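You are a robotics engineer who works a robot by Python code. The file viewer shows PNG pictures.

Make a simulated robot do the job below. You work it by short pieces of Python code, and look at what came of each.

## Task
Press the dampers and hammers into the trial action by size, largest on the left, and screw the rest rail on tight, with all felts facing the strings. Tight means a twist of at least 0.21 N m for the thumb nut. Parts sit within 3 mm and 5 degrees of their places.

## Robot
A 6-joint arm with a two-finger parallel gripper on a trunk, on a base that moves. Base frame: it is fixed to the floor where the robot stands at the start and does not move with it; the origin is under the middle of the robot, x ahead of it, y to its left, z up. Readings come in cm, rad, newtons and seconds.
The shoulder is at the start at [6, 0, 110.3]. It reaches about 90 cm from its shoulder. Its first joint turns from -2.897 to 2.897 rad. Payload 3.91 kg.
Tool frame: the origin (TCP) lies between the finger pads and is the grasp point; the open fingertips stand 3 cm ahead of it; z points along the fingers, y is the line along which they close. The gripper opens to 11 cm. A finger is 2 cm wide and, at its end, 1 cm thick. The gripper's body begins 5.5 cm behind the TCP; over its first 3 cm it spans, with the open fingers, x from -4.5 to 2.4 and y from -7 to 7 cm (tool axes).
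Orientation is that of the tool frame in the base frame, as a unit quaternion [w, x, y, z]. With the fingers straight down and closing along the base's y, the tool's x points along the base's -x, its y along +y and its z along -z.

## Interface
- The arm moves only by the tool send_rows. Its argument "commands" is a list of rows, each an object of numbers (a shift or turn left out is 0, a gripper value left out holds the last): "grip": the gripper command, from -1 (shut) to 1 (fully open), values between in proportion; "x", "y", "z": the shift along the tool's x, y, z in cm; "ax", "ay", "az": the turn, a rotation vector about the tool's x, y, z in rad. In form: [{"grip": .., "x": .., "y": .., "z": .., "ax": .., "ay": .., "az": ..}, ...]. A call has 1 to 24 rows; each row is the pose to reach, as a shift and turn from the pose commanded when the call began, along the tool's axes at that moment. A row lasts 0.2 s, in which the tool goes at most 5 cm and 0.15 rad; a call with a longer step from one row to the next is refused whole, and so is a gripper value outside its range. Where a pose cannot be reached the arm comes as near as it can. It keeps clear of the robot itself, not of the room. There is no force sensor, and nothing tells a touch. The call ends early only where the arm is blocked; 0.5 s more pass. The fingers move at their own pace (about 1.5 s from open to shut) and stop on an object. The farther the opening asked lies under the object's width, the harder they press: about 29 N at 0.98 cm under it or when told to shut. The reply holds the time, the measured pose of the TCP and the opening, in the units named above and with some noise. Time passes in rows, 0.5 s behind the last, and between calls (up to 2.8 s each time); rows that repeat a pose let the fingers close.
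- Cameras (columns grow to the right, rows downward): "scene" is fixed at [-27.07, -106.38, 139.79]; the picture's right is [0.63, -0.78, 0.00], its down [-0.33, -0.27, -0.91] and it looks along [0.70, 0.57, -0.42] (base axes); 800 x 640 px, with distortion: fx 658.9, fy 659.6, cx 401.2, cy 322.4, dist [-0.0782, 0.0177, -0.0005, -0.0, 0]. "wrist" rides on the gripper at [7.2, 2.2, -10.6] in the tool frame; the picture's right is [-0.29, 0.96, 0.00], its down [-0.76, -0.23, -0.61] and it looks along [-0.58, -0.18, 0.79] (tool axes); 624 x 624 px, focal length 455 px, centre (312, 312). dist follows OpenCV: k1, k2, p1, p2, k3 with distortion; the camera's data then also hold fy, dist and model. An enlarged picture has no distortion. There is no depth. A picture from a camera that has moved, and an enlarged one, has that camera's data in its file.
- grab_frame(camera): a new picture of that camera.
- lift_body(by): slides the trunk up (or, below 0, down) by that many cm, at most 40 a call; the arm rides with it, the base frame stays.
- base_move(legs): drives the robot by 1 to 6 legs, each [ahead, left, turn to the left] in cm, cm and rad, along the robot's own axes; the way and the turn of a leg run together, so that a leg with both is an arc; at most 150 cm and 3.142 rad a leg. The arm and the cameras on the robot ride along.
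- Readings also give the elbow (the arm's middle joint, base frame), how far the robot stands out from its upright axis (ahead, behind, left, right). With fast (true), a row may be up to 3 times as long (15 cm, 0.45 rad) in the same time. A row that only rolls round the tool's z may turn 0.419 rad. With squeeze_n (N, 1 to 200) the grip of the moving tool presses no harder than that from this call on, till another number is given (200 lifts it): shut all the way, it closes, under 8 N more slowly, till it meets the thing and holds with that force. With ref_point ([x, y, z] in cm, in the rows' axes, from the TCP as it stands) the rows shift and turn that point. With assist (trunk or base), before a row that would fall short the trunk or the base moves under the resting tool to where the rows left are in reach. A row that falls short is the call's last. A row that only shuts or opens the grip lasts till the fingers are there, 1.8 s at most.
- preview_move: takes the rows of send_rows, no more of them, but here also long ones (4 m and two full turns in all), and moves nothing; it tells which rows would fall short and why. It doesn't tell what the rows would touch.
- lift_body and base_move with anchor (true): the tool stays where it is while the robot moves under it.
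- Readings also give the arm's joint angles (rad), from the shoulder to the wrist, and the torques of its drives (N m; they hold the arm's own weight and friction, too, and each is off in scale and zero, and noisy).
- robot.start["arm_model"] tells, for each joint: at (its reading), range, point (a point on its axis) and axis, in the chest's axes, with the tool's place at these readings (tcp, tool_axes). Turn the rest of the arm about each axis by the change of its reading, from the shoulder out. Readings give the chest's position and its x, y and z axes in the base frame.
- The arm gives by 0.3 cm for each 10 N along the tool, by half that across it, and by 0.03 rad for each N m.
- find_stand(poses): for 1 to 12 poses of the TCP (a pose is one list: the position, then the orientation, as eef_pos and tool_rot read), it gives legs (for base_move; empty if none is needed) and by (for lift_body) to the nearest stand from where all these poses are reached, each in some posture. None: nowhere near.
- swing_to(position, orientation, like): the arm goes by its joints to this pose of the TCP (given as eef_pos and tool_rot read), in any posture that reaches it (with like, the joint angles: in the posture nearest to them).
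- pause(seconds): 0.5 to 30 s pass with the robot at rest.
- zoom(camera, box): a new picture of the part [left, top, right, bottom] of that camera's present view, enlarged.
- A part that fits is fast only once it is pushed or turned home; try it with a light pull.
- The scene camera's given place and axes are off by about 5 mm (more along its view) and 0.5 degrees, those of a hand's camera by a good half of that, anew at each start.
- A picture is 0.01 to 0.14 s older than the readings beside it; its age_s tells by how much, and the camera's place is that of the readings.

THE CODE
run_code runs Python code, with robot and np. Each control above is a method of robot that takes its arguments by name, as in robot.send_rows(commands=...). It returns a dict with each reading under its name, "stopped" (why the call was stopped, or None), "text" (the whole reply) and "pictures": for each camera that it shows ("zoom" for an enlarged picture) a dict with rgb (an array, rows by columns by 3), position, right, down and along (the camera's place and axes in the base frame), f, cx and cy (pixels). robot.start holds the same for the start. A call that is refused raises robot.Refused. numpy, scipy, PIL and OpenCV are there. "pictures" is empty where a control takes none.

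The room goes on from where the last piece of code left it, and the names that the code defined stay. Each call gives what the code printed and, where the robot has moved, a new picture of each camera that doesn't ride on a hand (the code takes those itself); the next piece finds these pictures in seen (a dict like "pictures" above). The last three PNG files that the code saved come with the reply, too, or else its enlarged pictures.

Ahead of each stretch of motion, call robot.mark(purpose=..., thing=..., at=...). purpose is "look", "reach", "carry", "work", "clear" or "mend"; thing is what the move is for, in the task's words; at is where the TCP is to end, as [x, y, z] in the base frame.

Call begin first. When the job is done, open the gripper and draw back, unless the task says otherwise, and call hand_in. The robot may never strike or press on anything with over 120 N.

Request:
begin()

```text
The code runs in /workdir/runs/start0.
t: 0.0
eef_pos: [44.21, 14.14, 123.53]
tool_rot: [0.0, 0.0, 1.0, 0.0]
finger_gap: 11.0
joint angles: [-0.354, 0.274, 0.0, 1.269, 0.0, 1.599, 0.354]
joint torques: [0.82, -12.54, 0.12, -7.94, -0.03, -0.02, -0.05]
elbow: [12.52, 2.73, 146.18]
trunk travel left (down, up): [-54.3, 4.7]
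robot x, y, heading: [0.19, -0.01, 0.002]
stands out: [49.1, 29.6, 29.6, 29.6]
chest position: [0.05, 0.21, 110.24]
chest axes: [[1.0, 0.0, -0.0004], [0.0, 1.0, -0.0007], [0.0004, 0.0007, 1.0]]
at 0 s; pictures: scene
```

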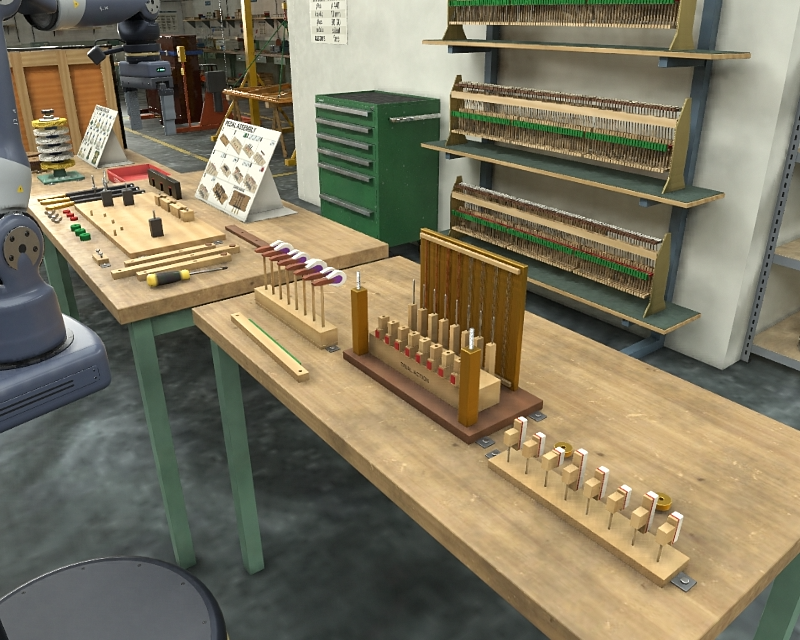

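```python
import json
print(robot.start.keys())
print(robot.start['arm_model'])
print(robot.start['text'] if 'text' in robot.start else '')
from PIL import Image
def save(p,name):
    Image.fromarray(p['rgb']).save(name)
s=robot.start['pictures']['scene']
print({k:v for k,v in s.items() if k!='rgb'})
Z={}
for n,b in dict(act=[330,215,560,455],ham=[215,215,375,385],dam=[470,400,710,600]).items():
    r=robot.zoom(camera='scene',box=b)
    Z[n]=r['pictures']['zoom']
    print({k:v for k,v in Z[n].items() if k!='rgb'},Z[n]['rgb'].shape)
    save(Z[n],n+'.png')
```

```text
dict_keys(['stopped', 'text', 't', 'eef_pos', 'tool_rot', 'finger_gap', 'joint angles', 'joint torques', 'elbow', 'trunk travel left (down, up)', 'robot x, y, heading', 'stands out', 'chest position', 'chest axes', 'pictures', 'arm_model'])
{'at': [-0.35395, 0.27437, 0.0, 1.26868, -0.00017, 1.59855, 0.35395], 'range': [[-2.86234, 2.86234], [-1.46608, 2.05949], [0.0, 0.0], [0.03491, 2.6529], [-2.86234, 2.86234], [-2.00713, 2.00713], [-3.00197, 3.00197]], 'point': [[5.96, -0.07, -16.54], [5.95, -0.08, 0.02], [8.72, 0.94, 10.53], [12.48, 2.31, 35.88], [22.64, 6.07, 33.18], [44.06, 13.99, 33.84], [44.06, 13.99, 26.84]], 'axis': [[0.0004, 0.0007, -1.0], [-0.3467, 0.938, 0.0005], [0.0, 0.0, 0.0], [-0.3467, 0.938, 0.0005], [0.9376, 0.3465, 0.0285], [-0.3467, 0.938, 0.0004], [0.0006, 0.0006, -1.0]], 'slides': [False, False, False, False, False, False, False], 'tcp': [44.07, 14.0, 13.34], 'tool_axes': [[-1.0, -0.0001, -0.0006], [-0.0001, 1.0, 0.0006], [0.0006, 0.0006, -1.0]]}
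t: 0.0
eef_pos: [44.21, 14.14, 123.53]
tool_rot: [0.0, 0.0, 1.0, 0.0]
finger_gap: 11.0
joint angles: [-0.354, 0.274, 0.0, 1.269, 0.0, 1.599, 0.354]
joint torques: [0.82, -12.54, 0.12, -7.94, -0.03, -0.02, -0.05]
elbow: [12.52, 2.73, 146.18]
trunk travel left (down, up): [-54.3, 4.7]
robot x, y, heading: [0.19, -0.01, 0.002]
stands out: [49.1, 29.6, 29.6, 29.6]
chest position: [0.05, 0.21, 110.24]
chest axes: [[1.0, 0.0, -0.0004], [0.0, 1.0, -0.0007], [0.0004, 0.0007, 1.0]]
{'position': array([ -27.07, -106.38,  139.79]), 'right': array([ 0.6302, -0.7765,  0.    ]), 'down': array([-0.3265, -0.265 , -0.9073]), 'along': array([ 0.7045,  0.5718, -0.4204]), 'f': 658.9, 'cx': 401.2, 'cy': 322.4, 'fy': 659.6, 'dist': array([-0.0782,  0.0177, -0.0005, -0.    ,  0.    ]), 'model': 'radial', 'age_s': 0.023}
{'position': array([ -27.07, -106.38,  139.79]), 'right': array([ 0.6302, -0.7765,  0.    ]), 'down': array([-0.3265, -0.265 , -0.9073]), 'along': array([ 0.7045,  0.5718, -0.4204]), 'f': 1746.0, 'cx': 282.5, 'cy': 286.0, 'age_s': 0.023} (640, 800, 3)
{'position': array([ -27.07, -106.38,  139.79]), 'right': array([ 0.6302, -0.7765,  0.    ]), 'down': array([-0.3265, -0.265 , -0.9073]), 'along': array([ 0.7045,  0.5718, -0.4204]), 'f': 2464.3, 'cx': 799.9, 'cy': 404.3, 'age_s': 0.023} (640, 800, 3)
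{'position': array([ -27.07, -106.38,  139.79]), 'right': array([ 0.6302, -0.7765,  0.    ]), 'down': array([-0.3265, -0.265 , -0.9073]), 'along': array([ 0.7045,  0.5718, -0.4204]), 'f': 2023.3, 'cx': -194.8, 'cy': -238.5, 'age_s': 0.023} (640, 800, 3)
at 0 s; pictures: act.png, ham.png, dam.png
```

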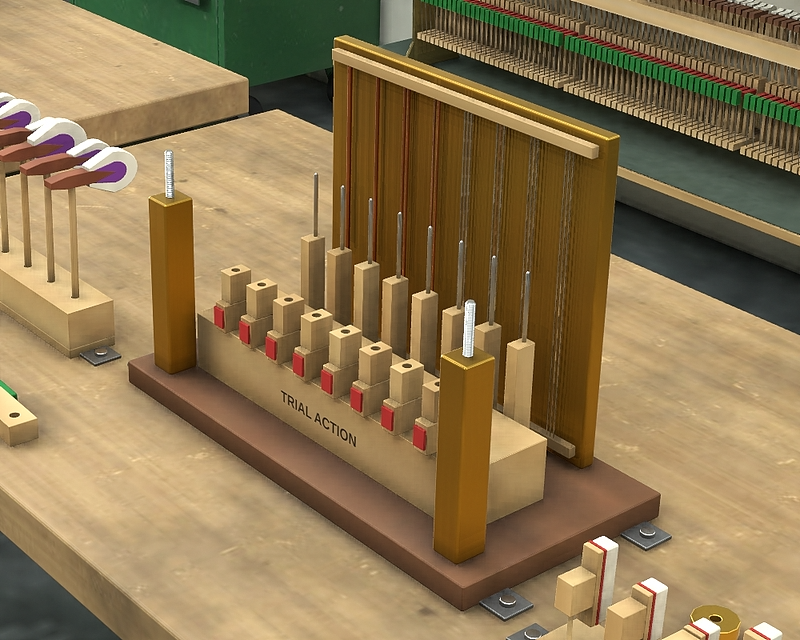

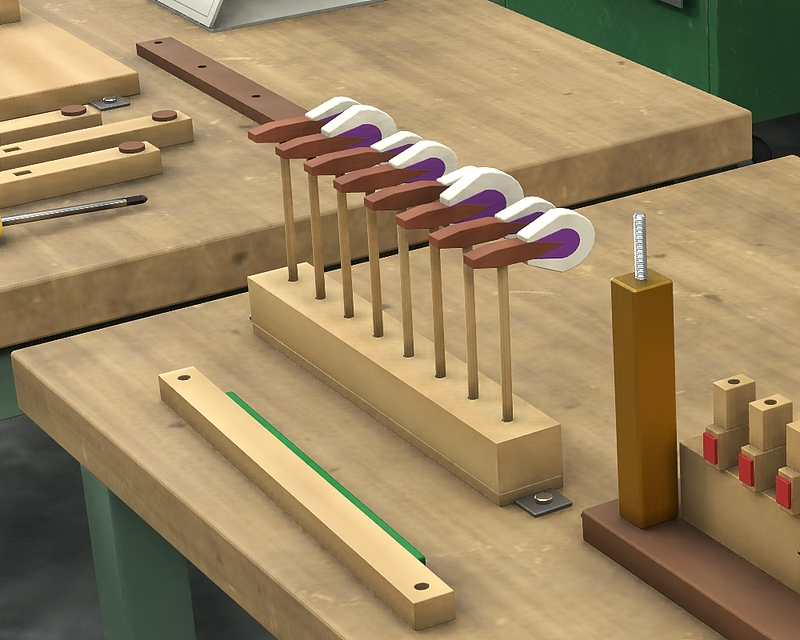

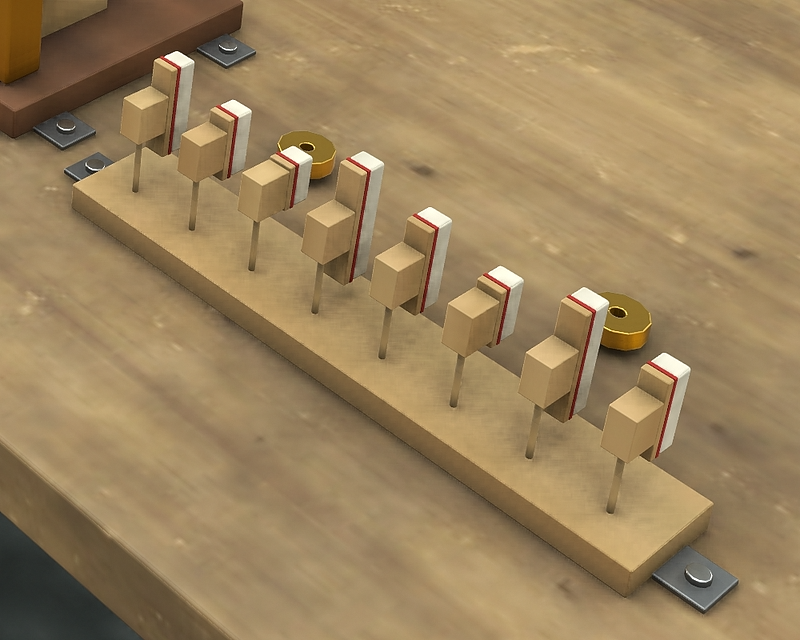

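```python
r=robot.grab_frame(camera='wrist')
w0=r['pictures']['wrist']
print({k:v for k,v in w0.items() if k!='rgb'})
save(w0,'w0.png')
for n,b in dict(a1=[365,270,470,390],a2=[420,290,525,400]).items():
    r=robot.zoom(camera='scene',box=b)
    Z[n]=r['pictures']['zoom']
    save(Z[n],n+'.png')
```

```text
{'position': array([ 36.77,  16.44, 134.2 ]), 'right': array([ 0.2895,  0.9572, -0.0011]), 'down': array([ 0.7601, -0.2292,  0.6081]), 'along': array([ 0.5818, -0.177 , -0.7939]), 'f': 454.6, 'cx': 312.0, 'cy': 312.0, 'age_s': 0.023}
at 0 s; pictures: w0.png, a1.png, a2.png
```

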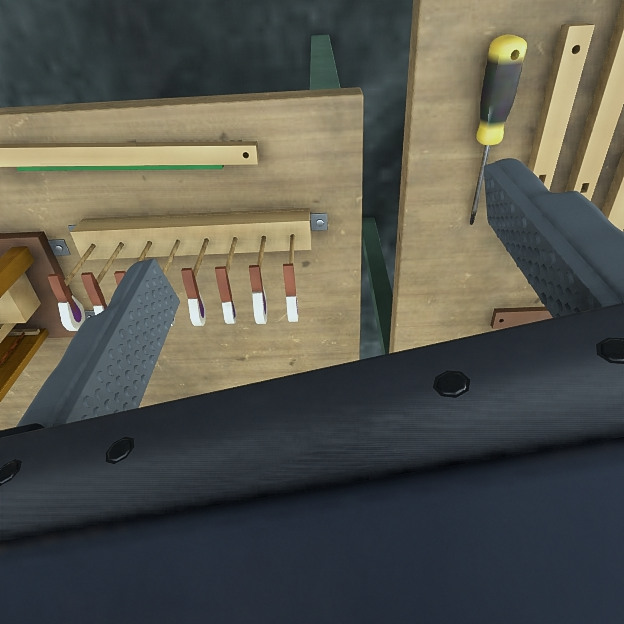

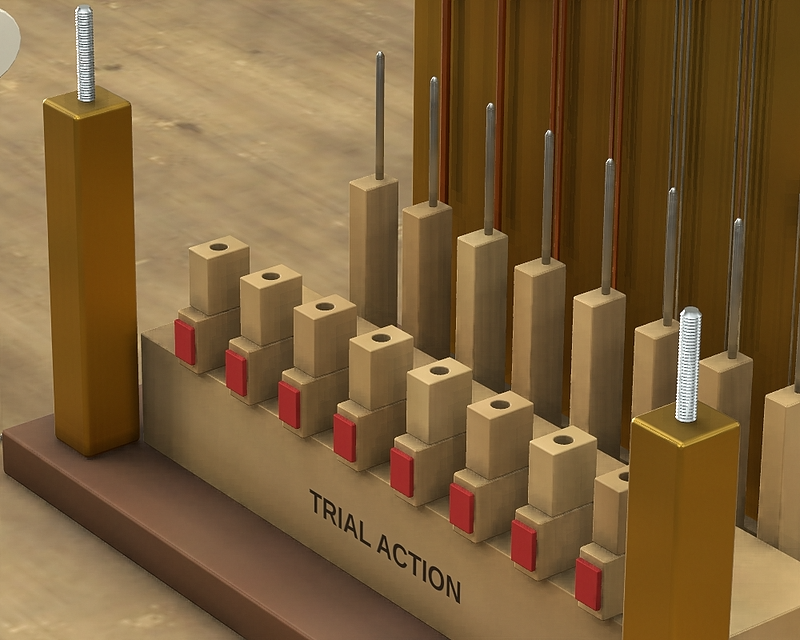

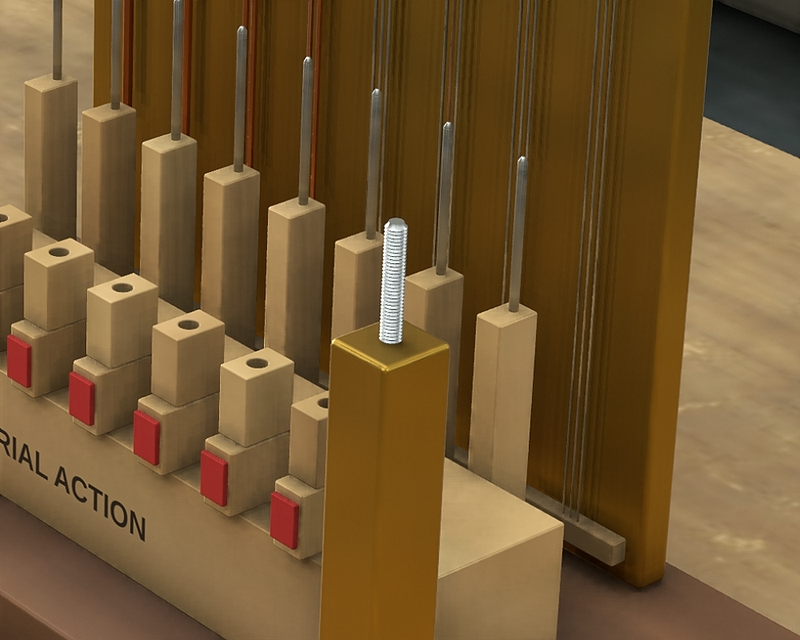

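```python
import cv2
from scipy.spatial.transform import Rotation as Rot
np.set_printoptions(precision=3,suppress=True)
def ray(c,u,v):
    fy=c.get('fy',c['f'])
    if 'dist' in c and c['dist'] is not None:
        K=np.array([[c['f'],0,c['cx']],[0,fy,c['cy']],[0,0,1.]])
        x,y=cv2.undistortPoints(np.array([[[u,v]]],float),K,np.array(c['dist'],float))[0,0]
    else:
        x,y=(u-c['cx'])/c['f'],(v-c['cy'])/fy
    d=np.array(c['along'])+x*np.array(c['right'])+y*np.array(c['down'])
    return np.array(c['position'],float),d/np.linalg.norm(d)
def proj(c,P):
    d=np.array(P,float)-c['position']
    x,y,z=d@c['right'],d@c['down'],d@c['along']
    x=x/z;y=y/z
    if 'dist' in c and c['dist'] is not None:
        k1,k2,p1,p2,k3=c['dist'];r2=x*x+y*y
        f=1+k1*r2+k2*r2*r2+k3*r2**3
        x,y=x*f+2*p1*x*y+p2*(r2+2*x*x),y*f+p1*(r2+2*y*y)+2*p2*x*y
    return np.stack([c['cx']+c['f']*x,c['cy']+c.get('fy',c['f'])*y],-1)
def tri(*obs):
    A=np.zeros((3,3));b=np.zeros(3);R=[]
    for c,u,v in obs:
        o,d=ray(c,u,v);M=np.eye(3)-np.outer(d,d);A+=M;b+=M@o;R.append((o,M))
    P=np.linalg.solve(A,b)
    return P,[round(float(np.linalg.norm(M@(P-o))),3) for o,M in R]
def onz(c,u,v,z):
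    o,d=ray(c,u,v);return o+d*(z-o[2])/d[2]
def onax(c,u,v,i,val):
    o,d=ray(c,u,v);return o+d*(val-o[i])/d[i]
H=Z['ham']
print('railhole',tri((H,183,377),(w0,245.5,155)))
print('hamL',tri((H,292,279),(w0,292,237)))
print('hamR',tri((H,507,420),(w0,92,246)))
print('tab R',tri((H,543,496),(w0,59,247)))
print('tablecorner',tri((H,12,352),(w0,362,92)))
for n,b in dict(wz1=[0,130,340,400],).items():
    r=robot.zoom(camera='wrist',box=b)
    Z[n]=r['pictures']['zoom']
    print({k:v for k,v in Z[n].items() if k!='rgb'},Z[n]['rgb'].shape)
    save(Z[n],n+'.png')
for n,b in dict(h1=[250,225,355,310],d1=[490,405,610,510]).items():
    r=robot.zoom(camera='scene',box=b)
    Z[n]=r['pictures']['zoom']
    save(Z[n],n+'.png')
```

```text
railhole (array([51.58 ,  3.763, 81.01 ]), [0.144, 0.144])
hamL (array([62.085,  6.091, 83.296]), [0.057, 0.057])
hamR (array([ 55.964, -18.643,  83.319]), [0.074, 0.074])
tab R (array([ 54.669, -23.471,  81.463]), [0.834, 0.834])
tablecorner (array([49.503, 18.263, 79.249]), [0.352, 0.352])
{'position': array([ 36.77,  16.44, 134.2 ]), 'right': array([ 0.289,  0.957, -0.001]), 'down': array([ 0.76 , -0.229,  0.608]), 'along': array([ 0.582, -0.177, -0.794]), 'f': 834.3, 'cx': 572.6, 'cy': 398.3, 'age_s': 0.023} (624, 624, 3)
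at 0 s; pictures: wz1.png, h1.png, d1.png
```

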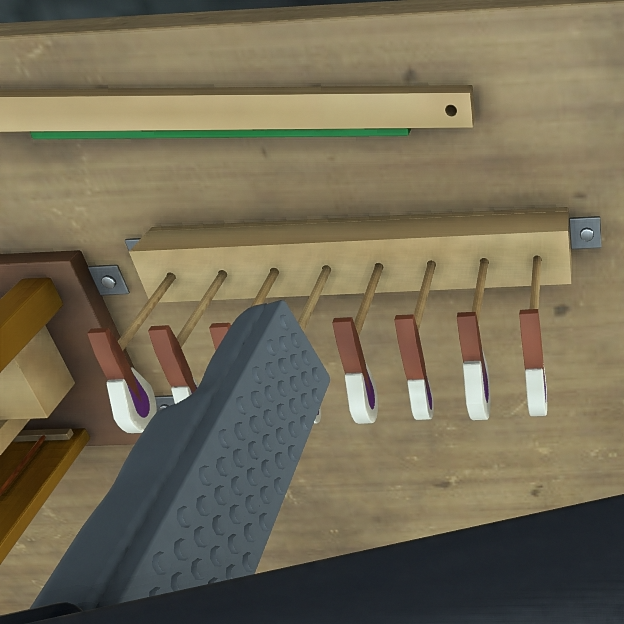

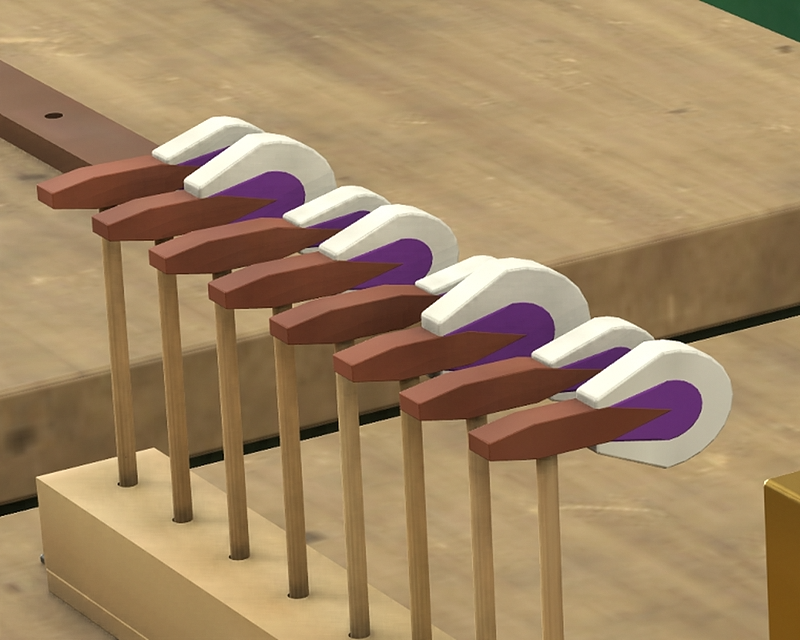

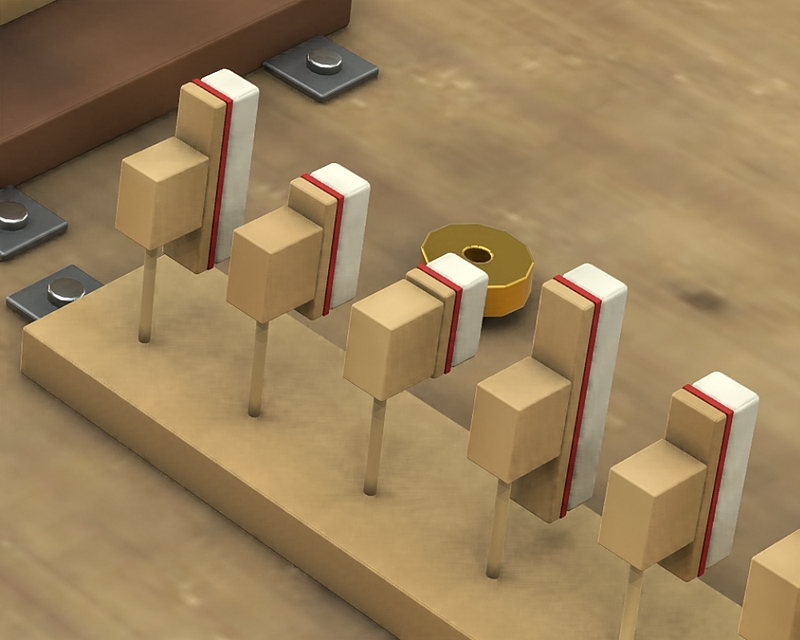

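```python
A=Z['act'];D=Z['dam'];A1=Z['a1'];A2=Z['a2']
zt=79.3
def vert(c,ub,vb,zb,ut,vt):
    P=onz(c,ub,vb,zb);o,d=ray(c,ut,vt)
    t=((P[:2]-o[:2])@d[:2])/(d[:2]@d[:2]);Q=o+t*d
    return P,Q
print('rack corner',vert(H,501,505,zt,500,442))
print('rail corner',vert(H,416,630,zt,416,603))
print('base near corner',vert(A,462,611,zt,462,586))
print('base left corner',vert(A,130,384,zt,128,362))
print('base right corner',vert(A,659,516,zt,661,493))
print('dam rack',vert(D,628,597,zt,630,570),vert(D,73,208,zt,73,186),vert(D,710,530,zt,713,505))
S=robot.start['pictures']['scene']
print('table edge',onz(S,192,311,zt),onz(S,575,638,zt),onz(S,400,256,zt),onz(S,799,430,zt))
```

```text
rack corner (array([ 54.212, -19.752,  79.3  ]), array([ 54.312, -19.846,  83.043]))
rail corner (array([ 42.181, -26.067,  79.3  ]), array([ 42.255, -26.131,  80.797]))
base near corner (array([ 45.659, -60.943,  79.3  ]), array([ 45.619, -60.879,  81.054]))
base left corner (array([ 53.93, -26.2 ,  79.3 ]), array([ 53.874, -26.144,  81.123]))
base right corner (array([ 62.265, -64.988,  79.3  ]), array([ 62.254, -64.963,  81.017]))
dam rack (array([ 35.771, -95.227,  79.3  ]), array([ 35.746, -95.088,  80.602])) (array([ 42.703, -66.366,  79.3  ]), array([ 42.667, -66.304,  80.585])) (array([ 41.113, -96.583,  79.3  ]), array([ 41.097, -96.474,  80.542]))
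table edge [48.946 16.932 79.3  ] [ 22.91  -90.138  79.3  ] [108.293   3.917  79.3  ] [  82.869 -101.726   79.3  ]
at 0 s; pictures: none, as the robot has not moved
```

```python
th=np.radians(-13.6)
U=np.array([np.cos(th),np.sin(th),0]);V=np.array([-np.sin(th),np.cos(th),0]);W=np.array([0,0,1.])
RT=np.stack([U,V,W],1)
def T(P): return np.array(P)@RT
def B(p): return RT@np.array(p,float)
def onT(c,u,v,i,val):
    o,d=ray(c,u,v);o=T(o);d=T(d);return o+d*(val-o[i])/d[i]
def vT(*a): return [T(x) for x in vert(*a)]
zb=81.05
print('plate',T([45.659,-60.943,79.3]),T([53.93,-26.2,79.3]),T([62.265,-64.988,79.3]))
print('post R',vT(A,454,564,zb,461,365), T(onz(A,434,550,zb)),T(onz(A,484,553,zb)))
print('post L',vT(A,170,375,zb,164,205),T(onz(A,154,365,zb)),T(onz(A,195,367,zb)))
print('frame',vT(A,582,468,zb,610,139),T(onz(A,593,463,zb)))
print('beam',vT(A,542,499,zb,547,438),vT(A,199,364,zb,197,314))
for n,p in dict(nut1=(306,147),nut2=(618,312)).items(): print(n,T(onz(D,*p,80.3)))
print('dam pins',[T(onz(D,*p,80.58)) for p in [(136,191),(192,229),(252,270),(316,312),(383,358),(454,406),(529,458),(611,512)]])
print('ham',[T(onz(H,*p,83.05)) for p in [(292,279),(320,297),(349,316),(378,335),(408,355),(440,376),(473,397),(507,420)]])
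print('rail',[T(onz(H,*p,80.8)) for p in [(183,377),(421,586),(159,373),(193,366),(416,603),(455,591)]])
```

```text
plate [ 58.709 -48.498  79.3  ] [ 58.579 -12.784  79.3  ] [ 75.801 -48.525  79.3  ]
post R [array([ 59.827, -46.473,  81.05 ]), array([ 59.715, -46.365,  94.383])] [ 59.881 -44.633  81.05 ] [ 62.056 -46.699  81.05 ]
post L [array([ 59.887, -16.178,  81.05 ]), array([ 59.841, -16.148,  94.275])] [ 59.834 -14.173  81.05 ] [ 62.031 -16.245  81.05 ]
frame [array([ 73.997, -43.317,  81.05 ]), array([ 74.017, -43.34 , 103.851])] [ 75.037 -43.308  81.05 ]
beam [array([ 69.197, -44.452,  81.05 ]), array([ 69.22 , -44.477,  85.491])] [array([ 62.533, -16.033,  81.05 ]), array([ 62.482, -15.998,  85.104])]
nut1 [ 68.746 -58.864  80.3  ]
nut2 [ 70.056 -75.277  80.3  ]
dam pins [array([ 59.184, -56.514,  80.58 ]), array([ 59.166, -60.121,  80.58 ]), array([ 59.133, -63.79 ,  80.58 ]), array([ 59.189, -67.406,  80.58 ]), array([ 59.143, -71.059,  80.58 ]), array([ 59.133, -74.672,  80.58 ]), array([ 59.062, -78.3  ,  80.58 ]), array([ 59.119, -81.927,  80.58 ])]
ham [array([59.251, 21.137, 83.05 ]), array([59.266, 17.469, 83.05 ]), array([59.255, 13.753, 83.05 ]), array([59.244, 10.169, 83.05 ]), array([59.209,  6.549, 83.05 ]), array([59.196,  2.871, 83.05 ]), array([59.228, -0.704, 83.05 ]), array([59.169, -4.4  , 83.05 ])]
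rail [array([49.603, 16.307, 80.8  ]), array([ 48.243, -14.125,  80.8  ]), array([48.729, 17.691, 80.8  ]), array([50.744, 17.423, 80.8  ]), array([ 47.212, -15.466,  80.8  ]), array([ 49.318, -15.576,  80.8  ])]
at 0 s; pictures: none, as the robot has not moved
```

```python
from scipy.optimize import least_squares
def fitrow(c,pts,vc=-30.45):
    def f(p):
        return np.concatenate([proj(c,B([p[0],vc+p[2]*(3.5-i),p[1]]))-np.array(q) for i,q in enumerate(pts) if q is not None])
    r=least_squares(f,[65,90,3]);return r.x,np.abs(r.fun).max()
print('holes',fitrow(A,[(236,269),(262,283),(289,298),(316,314),(345,330),(376,348),(407,366),(438,384)]))
print('holes',fitrow(A1,[(219,247),(271,276),(324,306),(380,337),(439,370),(500,404),(563,440),None]))
print('wiretop',fitrow(A1,[(380,51),(434,76),(490,102),(548,129),(609,158),(673,187),(739,218),None]))
print('wirebase',fitrow(A1,[(379,179),(433,206),(488,233),(546,263),(606,293),(668,324),(733,357),(798,391)]))
print('stud R',onT(A1,686,420,1,-45.55),onT(A1,690,308,1,-45.55))
print('stud L',onT(A1,87,100,1,-15.15),onT(A1,84,6,1,-15.15))
D1=Z['d1'];H1=Z['h1']
# damper 0
print('dam0 pin',onT(D1,145,341,2,80.58), onT(D1,151,250,0,59.18))
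for nm,p in dict(topnear=(157,183),botnear=(151,250),topleft=(123,160),topright=(209,158),topfar=(176,138)).items():
    print(nm,[onT(D1,*p,1,vv) for vv in (-56.5-0.65,-56.5+0.65)])
for nm,p in dict(platetop=(211,106),feltnear=(238,101),feltend=(259,87),feltfar=(224,68),platebot=(200,274),feltbot=(246,247)).items():
    print(nm,[onT(D1,*p,1,vv) for vv in (-56.5-0.65,-56.5+0.65)])
# hammer 7
for nm,p in dict(tailtop=(487,441),tailbot=(488,461),shank=(547,457),tip=(732,398),top=(680,351),bot=(668,467),felt0=(597,397),wood_top=(549,413)).items():
    print(nm,onT(H1,*p,1,-4.4-0.55),onT(H1,*p,1,-4.4))
```

```text
holes (array([63.152, 89.835,  3.012]), np.float64(1.3766290998855197))
holes (array([63.148, 89.795,  3.013]), np.float64(0.8060890146883821))
wiretop (array([70.18 , 95.38 ,  3.017]), np.float64(0.8030581767004605))
wirebase (array([70.236, 90.511,  3.017]), np.float64(1.0225345650574127))
stud R [ 61.01  -45.55   94.224] [ 60.948 -45.55   97.759]
stud L [ 61.037 -15.15   94.263] [ 61.026 -15.15   97.729]
dam0 pin [ 59.151 -56.528  80.58 ] [ 59.18  -56.45   83.226]
topnear [array([ 58.4  , -57.15 ,  85.889]), array([ 59.875, -55.85 ,  84.557])]
botnear [array([ 58.386, -57.15 ,  83.969]), array([ 59.861, -55.85 ,  82.59 ])]
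topleft [array([ 57.147, -57.15 ,  87.061]), array([ 58.591, -55.85 ,  85.758])]
topright [array([ 60.18 , -57.15 ,  85.864]), array([ 61.699, -55.85 ,  84.531])]
topfar [array([ 58.936, -57.15 ,  86.945]), array([ 60.425, -55.85 ,  85.639])]
platetop [array([ 60.083, -57.15 ,  87.386]), array([ 61.6  , -55.85 ,  86.091])]
feltnear [array([ 61.042, -57.15 ,  87.143]), array([ 62.583, -55.85 ,  85.842])]
feltend [array([ 61.761, -57.15 ,  87.255]), array([ 63.32 , -55.85 ,  85.957])]
feltfar [array([ 60.426, -57.15 ,  88.321]), array([ 61.952, -55.85 ,  87.05 ])]
platebot [array([ 60.234, -57.15 ,  82.459]), array([ 61.754, -55.85 ,  81.042])]
feltbot [array([ 61.848, -57.15 ,  82.556]), array([ 63.409, -55.85 ,  81.142])]
tailtop [57.341 -4.95  93.01 ] [57.649 -4.4   92.764]
tailbot [57.335 -4.95  92.455] [57.643 -4.4   92.207]
shank [59.091 -4.95  92.144] [59.408 -4.4   91.894]
tip [64.851 -4.95  92.451] [65.198 -4.4   92.203]
top [63.287 -4.95  94.141] [63.626 -4.4   93.902]
bot [62.762 -4.95  90.973] [63.098 -4.4   90.717]
felt0 [60.687 -4.95  93.447] [61.013 -4.4   93.204]
wood_top [59.222 -4.95  93.343] [59.539 -4.4   93.099]
at 0 s; pictures: none, as the robot has not moved
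```

```python
dv=[-56.52-3.63*i for i in range(8)]
for i,(a,b) in enumerate([((178,69),(170,154)),((236,118),(228,178)),((297,166),(291,208)),((367,172),(351,283)),((437,229),(422,315)),((508,290),(497,346)),((593,313),(571,420)),((674,379),(658,458))]):
    p=onT(D,*a,1,dv[i]-0.65);q=onT(D,*b,1,dv[i]-0.65);print(i,p,q,round(p[2]-q[2],2))
for n,b in dict(d2=[575,455,700,575],h2=[255,228,320,280],h3=[290,245,355,297]).items():
    r=robot.zoom(camera='scene',box=b)
    Z[n]=r['pictures']['zoom']
    save(Z[n],n+'.png')
print(r.keys())
for k in range(5):
    r=robot.grab_frame(camera='wrist');p=r['pictures']['wrist'];print(r.get('t'),r.get('eef_pos'),r.get('tool_rot'),p['position'],p['along'].tolist(),r.get('joint torques'))
```

```text
0 [ 60.63  -57.17   87.251] [ 60.616 -57.17   82.469] 4.78
1 [ 60.635 -60.8    86.523] [ 60.524 -60.8    83.256] 3.27
2 [ 60.61  -64.43   85.998] [ 60.553 -64.43   83.747] 2.25
3 [ 60.532 -68.06   87.833] [ 60.515 -68.06   81.939] 5.89
4 [ 60.625 -71.69   87.045] [ 60.545 -71.69   82.594] 4.45
5 [ 60.515 -75.32   86.314] [ 60.458 -75.32   83.479] 2.83
6 [ 60.494 -78.95   87.589] [ 60.502 -78.95   82.219] 5.37
7 [ 60.339 -82.58   86.983] [ 60.531 -82.58   82.993] 3.99
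dict_keys(['stopped', 'text', '12.24 times; it has an f, cx and cy of its own', 'pictures'])
None None None [ 36.77  16.44 134.2 ] [0.5818, -0.177, -0.7939] None
None None None [ 36.77  16.44 134.2 ] [0.5818, -0.177, -0.7939] None
None None None [ 36.77  16.44 134.2 ] [0.5818, -0.177, -0.7939] None
None None None [ 36.77  16.44 134.2 ] [0.5818, -0.177, -0.7939] None
None None None [ 36.77  16.44 134.2 ] [0.5818, -0.177, -0.7939] None
at 0 s; pictures: d2.png, h2.png, h3.png
```

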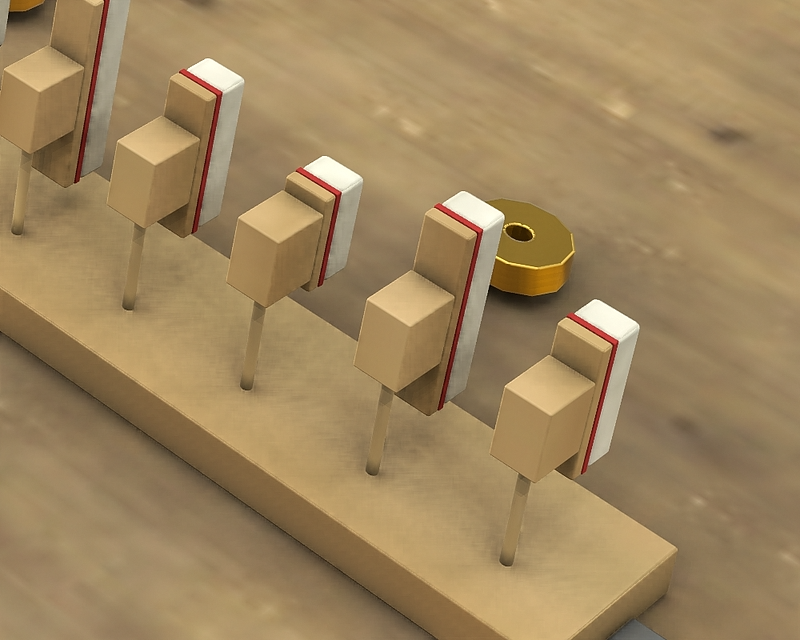

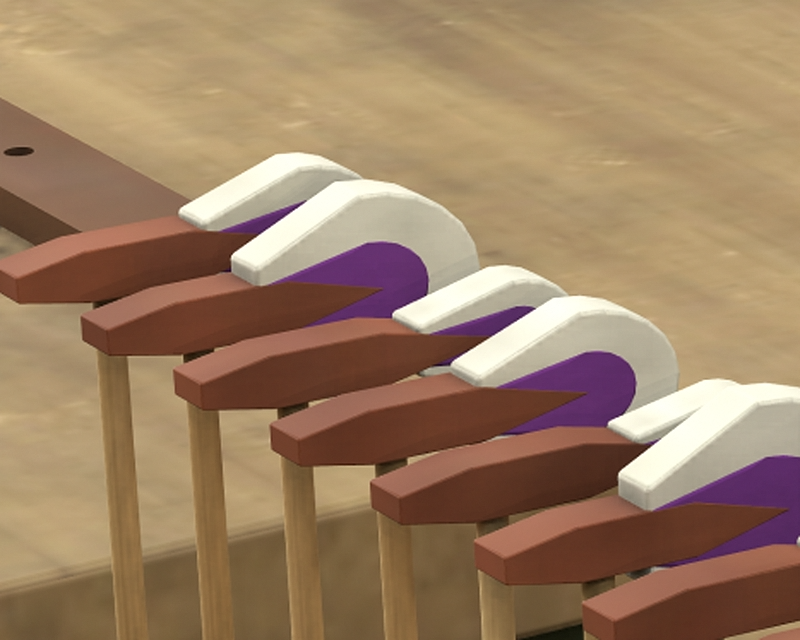

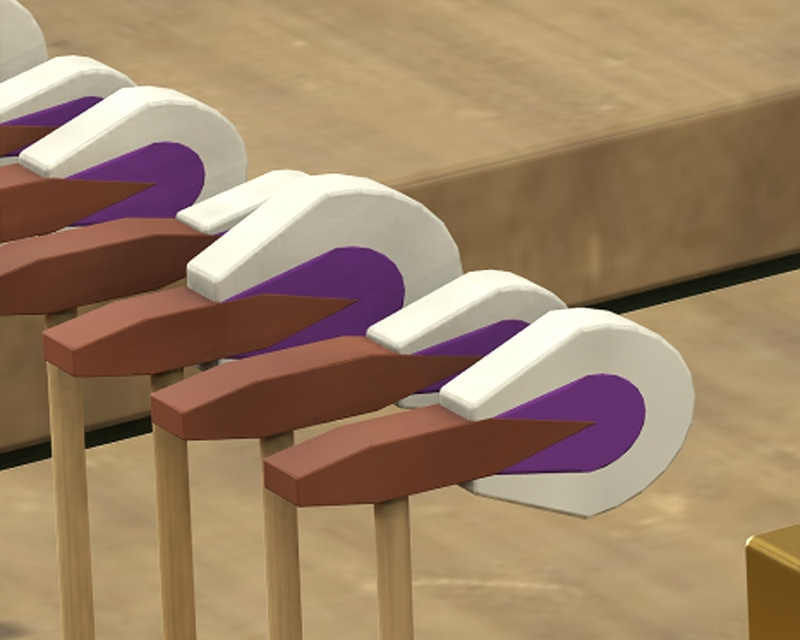

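```python
hv=[21.14-3.645*i for i in range(8)]
H2=Z['h2'];H3=Z['h3']
tops={0:(H2,293,153),1:(H2,355,180),2:(H2,505,265),3:(H2,580,296),4:(H2,718,379),5:(H3,335,174),6:(H3,485,270),7:(H3,580,308)}
st={0:(H2,194,227),1:(H2,250,285),2:(H2,411,333),3:(H2,471,388),4:(H2,626,443),5:(H3,215,303),6:(H3,390,350),7:(H3,470,420)}
for i in range(8):
    print(i,onT(*tops[i],1,hv[i]+0.5),onT(*st[i],1,hv[i]-0.5))
AM=robot.start['arm_model']
def FK(q):
    R=np.eye(3);t=np.zeros(3)
    for i in range(7):
        if i==2: continue
        a=np.array(AM['axis'][i]);a=a/np.linalg.norm(a);p=np.array(AM['point'][i])
        Ri=Rot.from_rotvec(a*(q[i]-AM['at'][i])).as_matrix()
        t=t+R@(p-Ri@p);R=R@Ri
    return R@np.array(AM['tcp'])+t, R@np.array(AM['tool_axes']).T
def toolR(tilt=0,yaw=0):
    # table frame; tilt: fingers point away from the robot by tilt; yaw about vertical
    R0=np.array([[-1,0,0],[0,1,0],[0,0,-1.]])
    return Rot.from_euler('z',yaw).as_matrix()@Rot.from_euler('y',-tilt).as_matrix()@R0
print(toolR(np.radians(25)))
def IK(p,R,q0=None):
    q0=np.array(AM['at']) if q0 is None else np.array(q0)
    def f(q):
        a,b=FK(q);return np.concatenate([a-p,30*Rot.from_matrix(b@R.T).as_rotvec(),[q[2]]])
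    r=least_squares(f,q0);return r.x,np.linalg.norm(r.fun)
ch=np.array([11,-28,110.24])
for nm,p,tl in [('dam0',[58,-56.5,87],25),('dam7',[58,-82,87],25),('wire0',[69,-20,97],25),('wire7',[69,-41,97],25),('ham0',[59.2,21,94.5],0),('ham0up',[59.2,21,107],0),('hole0',[63,-20,102],0),('rail',[49,1,82.5],0),('nut2',[70,-75,82.5],0),('studL',[61,-15,99],0),('studR',[61,-45.5,99],0)]:
    print(nm,IK(np.array(p)-ch,toolR(np.radians(tl))))
```

```text
0 [63.751 21.64  93.741] [61.136 20.64  93.083]
1 [63.143 17.995 94.273] [60.389 16.995 93.094]
2 [64.153 14.35  93.411] [61.663 13.35  92.914]
3 [63.665 10.705 93.908] [60.875  9.705 93.069]
4 [64.289  7.06  93.245] [61.859  6.06  92.882]
5 [63.143  3.415 94.424] [60.155  2.415 93.073]
6 [63.812 -0.23  93.614] [61.341 -1.23  93.058]
7 [63.396 -3.875 94.108] [60.637 -4.875 93.112]
[[-0.906  0.     0.423]
 [ 0.     1.     0.   ]
 [-0.423  0.    -0.906]]
dam0 (array([ 0.72 ,  0.905,  0.   ,  1.643,  0.851,  0.379, -1.486]), np.float64(2.0553081551847465e-12))
dam7 (array([ 1.03 ,  1.29 ,  0.   ,  0.742,  0.468,  0.929, -1.28 ]), np.float64(7.522785671643506e-11))
wire0 (array([-0.184,  0.696,  0.   ,  1.602, -0.192,  0.421,  0.342]), np.float64(8.040904007174601e-11))
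wire7 (array([ 0.289,  0.717, -0.   ,  1.56 ,  0.274,  0.459, -0.511]), np.float64(1.3925819046389457e-14))
ham0 (array([-0.86 ,  1.205, -0.   ,  0.613, -0.   ,  1.324,  0.86 ]), np.float64(5.584448705776486e-11))
ham0up (array([-0.86 ,  1.101, -0.   ,  0.439, -0.   ,  1.602,  0.86 ]), np.float64(8.152780340431927e-11))
hole0 (array([-0.174,  0.626, -0.   ,  1.455, -0.001,  1.061,  0.174]), np.float64(1.7797497543103625e-14))
rail (array([-0.737,  0.973,  0.   ,  1.623, -0.   ,  0.547,  0.737]), np.float64(6.569790631315641e-11))
nut2 (array([ 0.724,  1.755, -0.   , -0.171, -0.001,  1.543, -0.724]), np.float64(0.7752351634495895))
studL (array([-0.289,  0.658,  0.   ,  1.512, -0.001,  0.972,  0.289]), np.float64(5.217696684882041e-14))
studR (array([ 0.377,  0.688, -0.   ,  1.458, -0.001,  0.996, -0.376]), np.float64(1.6116589712661944e-14))
at 0 s; pictures: none, as the robot has not moved
```

```python
DORD=[3,6,0,4,7,1,5,2];HORD=[5,1,7,3,0,6,2,4]
tgt=B([13,-31,0])[:2];ph=th
Vm=np.array([[np.sin(ph)/ph,-(1-np.cos(ph))/ph],[(1-np.cos(ph))/ph,np.sin(ph)/ph]])
al=np.linalg.solve(Vm,tgt);print(al)
robot.mark(purpose='reach',thing='largest damper',at=B([57,-17,123.5]).tolist())
r=robot.base_move(legs=[[float(al[0]),float(al[1]),float(ph)]])
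print(r['text'])
LOG=[r]
w1=robot.grab_frame(camera='wrist')['pictures']['wrist'];save(w1,'w1.png')
print({k:v for k,v in w1.items() if k!='rgb'})
```

```text
[  9.26  -32.397]
t: 2.3
eef_pos: [51.49, -30.05, 123.53]
tool_rot: [0.0, 0.119, 0.993, -0.001]
finger_gap: 11.0
joint angles: [-0.354, 0.274, 0.0, 1.267, 0.0, 1.599, 0.354]
joint torques: [0.53, -12.55, 0.03, -7.89, -0.12, -0.02, -0.03]
elbow: [18.17, -34.01, 146.23]
trunk travel left (down, up): [-54.3, 4.7]
robot x, y, heading: [5.15, -33.53, -0.238]
stands out: [49.1, 29.6, 29.6, 29.6]
chest position: [5.33, -33.49, 110.33]
chest axes: [[0.972, -0.2352, -0.0004], [0.2351, 0.972, -0.001], [0.0006, 0.0009, 1.0]]
{'position': array([ 44.95, -26.14, 134.15]), 'right': array([ 0.508,  0.861, -0.003]), 'down': array([ 0.685, -0.402,  0.608]), 'along': array([ 0.522, -0.311, -0.794]), 'f': 454.6, 'cx': 312.0, 'cy': 312.0, 'age_s': 0.022}
at 2 s; pictures: scene, w1.png
```

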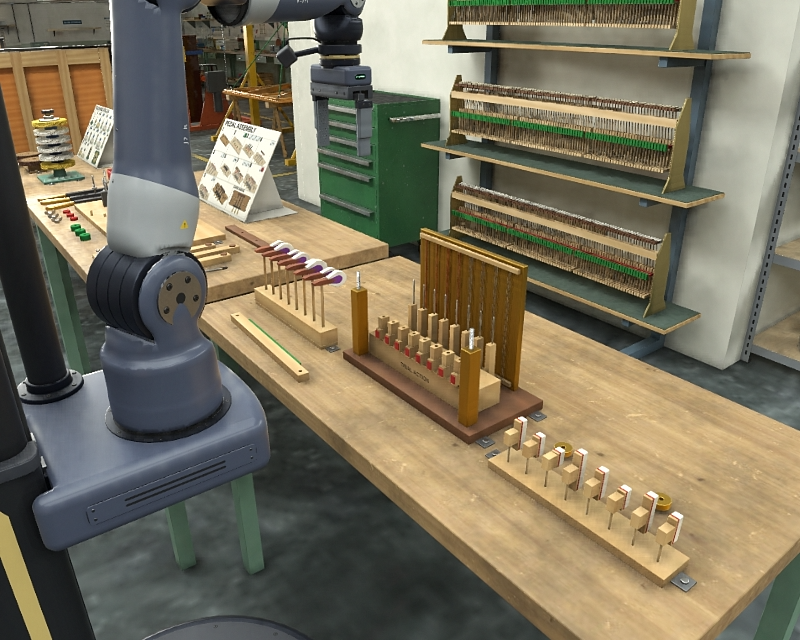

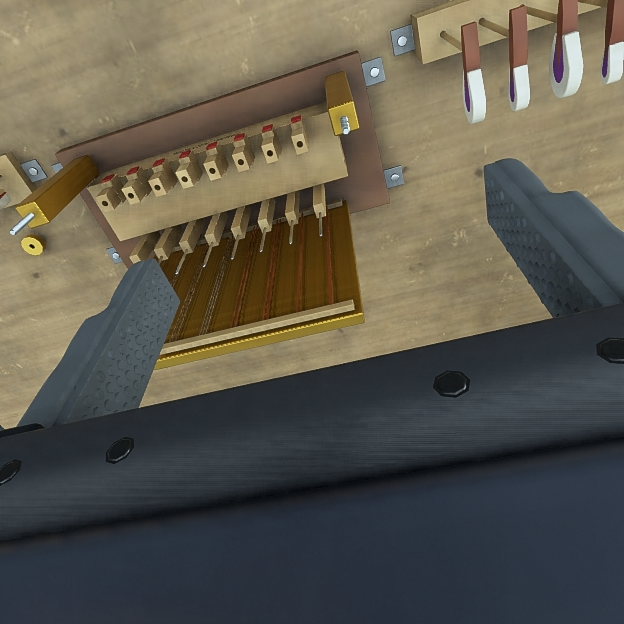

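```python
def zm(cam,box,name=None):
    p=robot.zoom(camera=cam,box=[int(round(x)) for x in box])['pictures']['zoom']
    if name: Z[name]=p;save(p,name+'.png')
    return p
zm('scene',[260,10,420,170],'g1')
zm('wrist',[205,60,405,260],'w1a')
zm('wrist',[0,120,220,340],'w1b')
```

```text
at 2 s; pictures: g1.png, w1a.png, w1b.png
```

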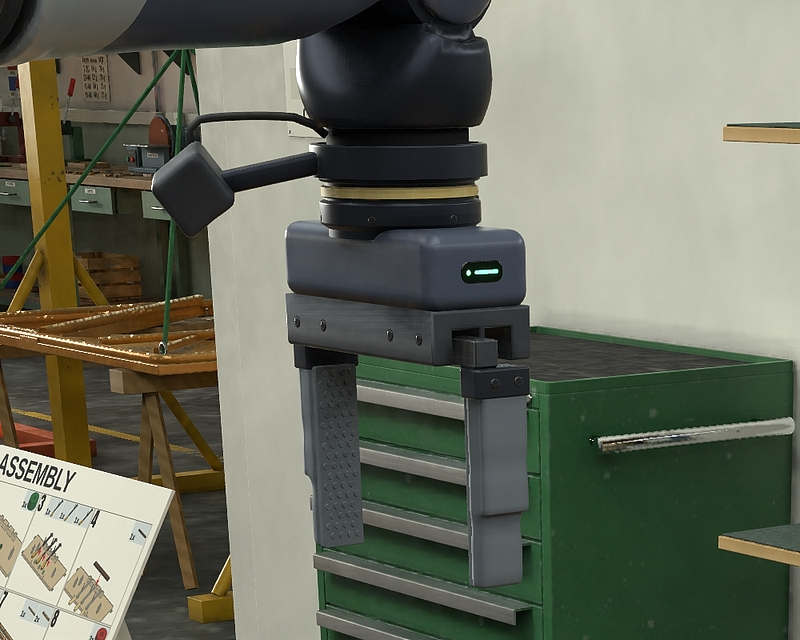

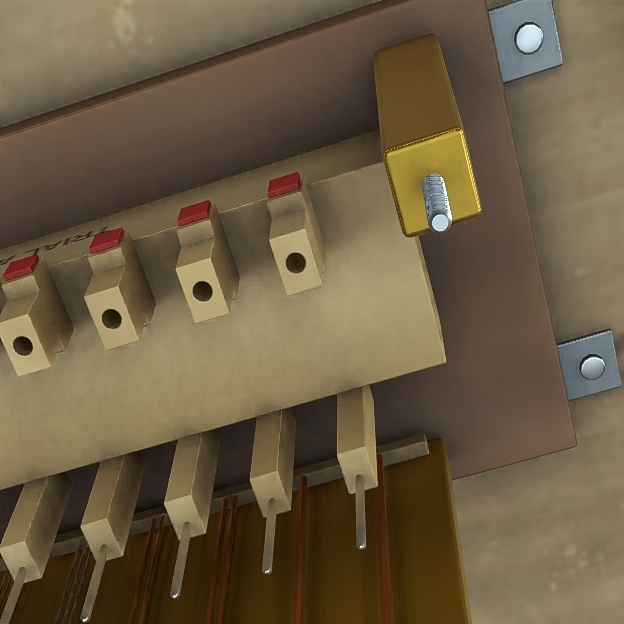

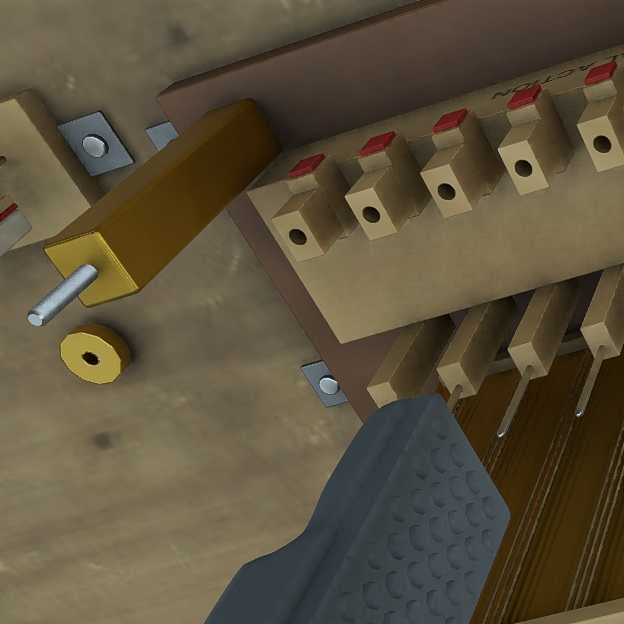

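```python
zm('wrist',[70,240,210,380],'fR')
zm('wrist',[455,140,595,280],'fL')
zm('wrist',[380,0,620,140],'w1c')
print(r['eef_pos'],r['tool_rot'],w1['position'],w1['right'].tolist(),w1['down'].tolist(),w1['along'].tolist())
```

```text
[51.49, -30.05, 123.53] [0.0, 0.119, 0.993, -0.001] [ 44.95 -26.14 134.15] [0.5083, 0.8612, -0.0028] [0.6847, -0.4022, 0.6078] [0.5224, -0.3109, -0.7941]
at 2 s; pictures: fR.png, fL.png, w1c.png
```

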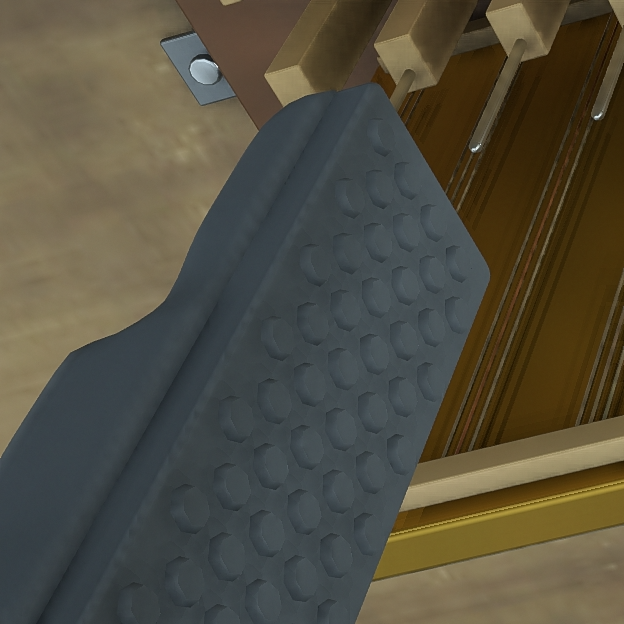

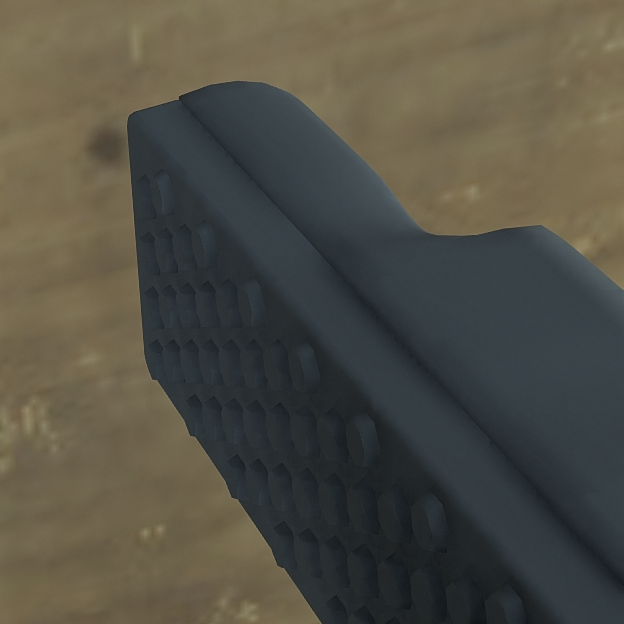

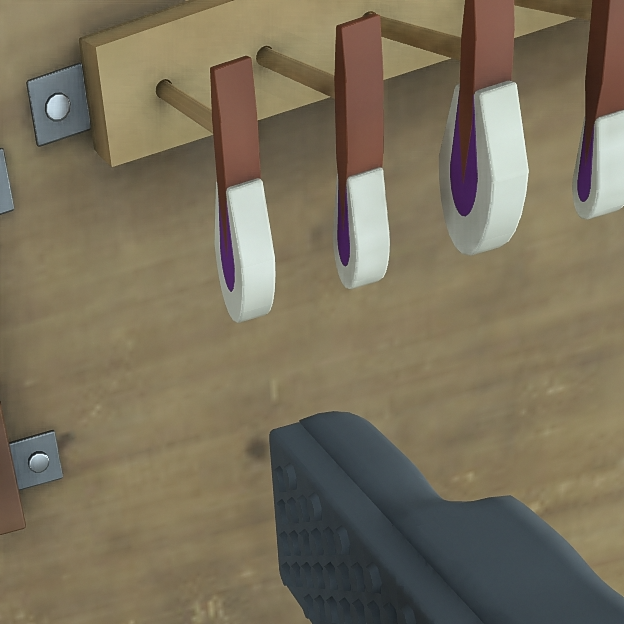

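```python
def q2R(q): return Rot.from_quat([q[1],q[2],q[3],q[0]]).as_matrix()
def camR(c):
    M=np.stack([c['right'],c['down'],c['along']],1);u,s,vt=np.linalg.svd(M);return u@vt
# nominal mount from look direction
pc=np.array([7.2,2.2,-10.6])
for rr,w in ((robot.start,w0),(LOG[0],w1)):
    Rt=q2R(rr['tool_rot']);print(Rt.T@(w['position']-np.array(rr['eef_pos'])),'\n',Rt.T@camR(w))
Rt=q2R(LOG[0]['tool_rot']);Rm=Rt.T@camR(w1)
def toolcam(c,Rm=Rm,pc=pc):
    d=dict(c);d['position']=pc;d['right'],d['down'],d['along']=Rm.T;return d
for c,y,pts in ((Z['fR'],-5.5,[(377,83),(491,275)]),(Z['fL'],5.5,[(127,117),(146,358)])):
    for p in pts: print(onax(toolcam(c),*p,2,3.0))
```

```text
[  7.44   2.3  -10.67] 
 [[-0.29  -0.76  -0.582]
 [ 0.957 -0.229 -0.177]
 [ 0.001 -0.608  0.794]]
[  7.276   2.233 -10.626] 
 [[-0.29  -0.76  -0.581]
 [ 0.957 -0.23  -0.177]
 [ 0.001 -0.607  0.795]]
[ 1.057 -5.364  3.   ]
[-0.868 -5.363  3.   ]
[1.063 5.742 3.   ]
[-0.802  5.748  3.   ]
at 2 s; pictures: none, as the robot has not moved
```

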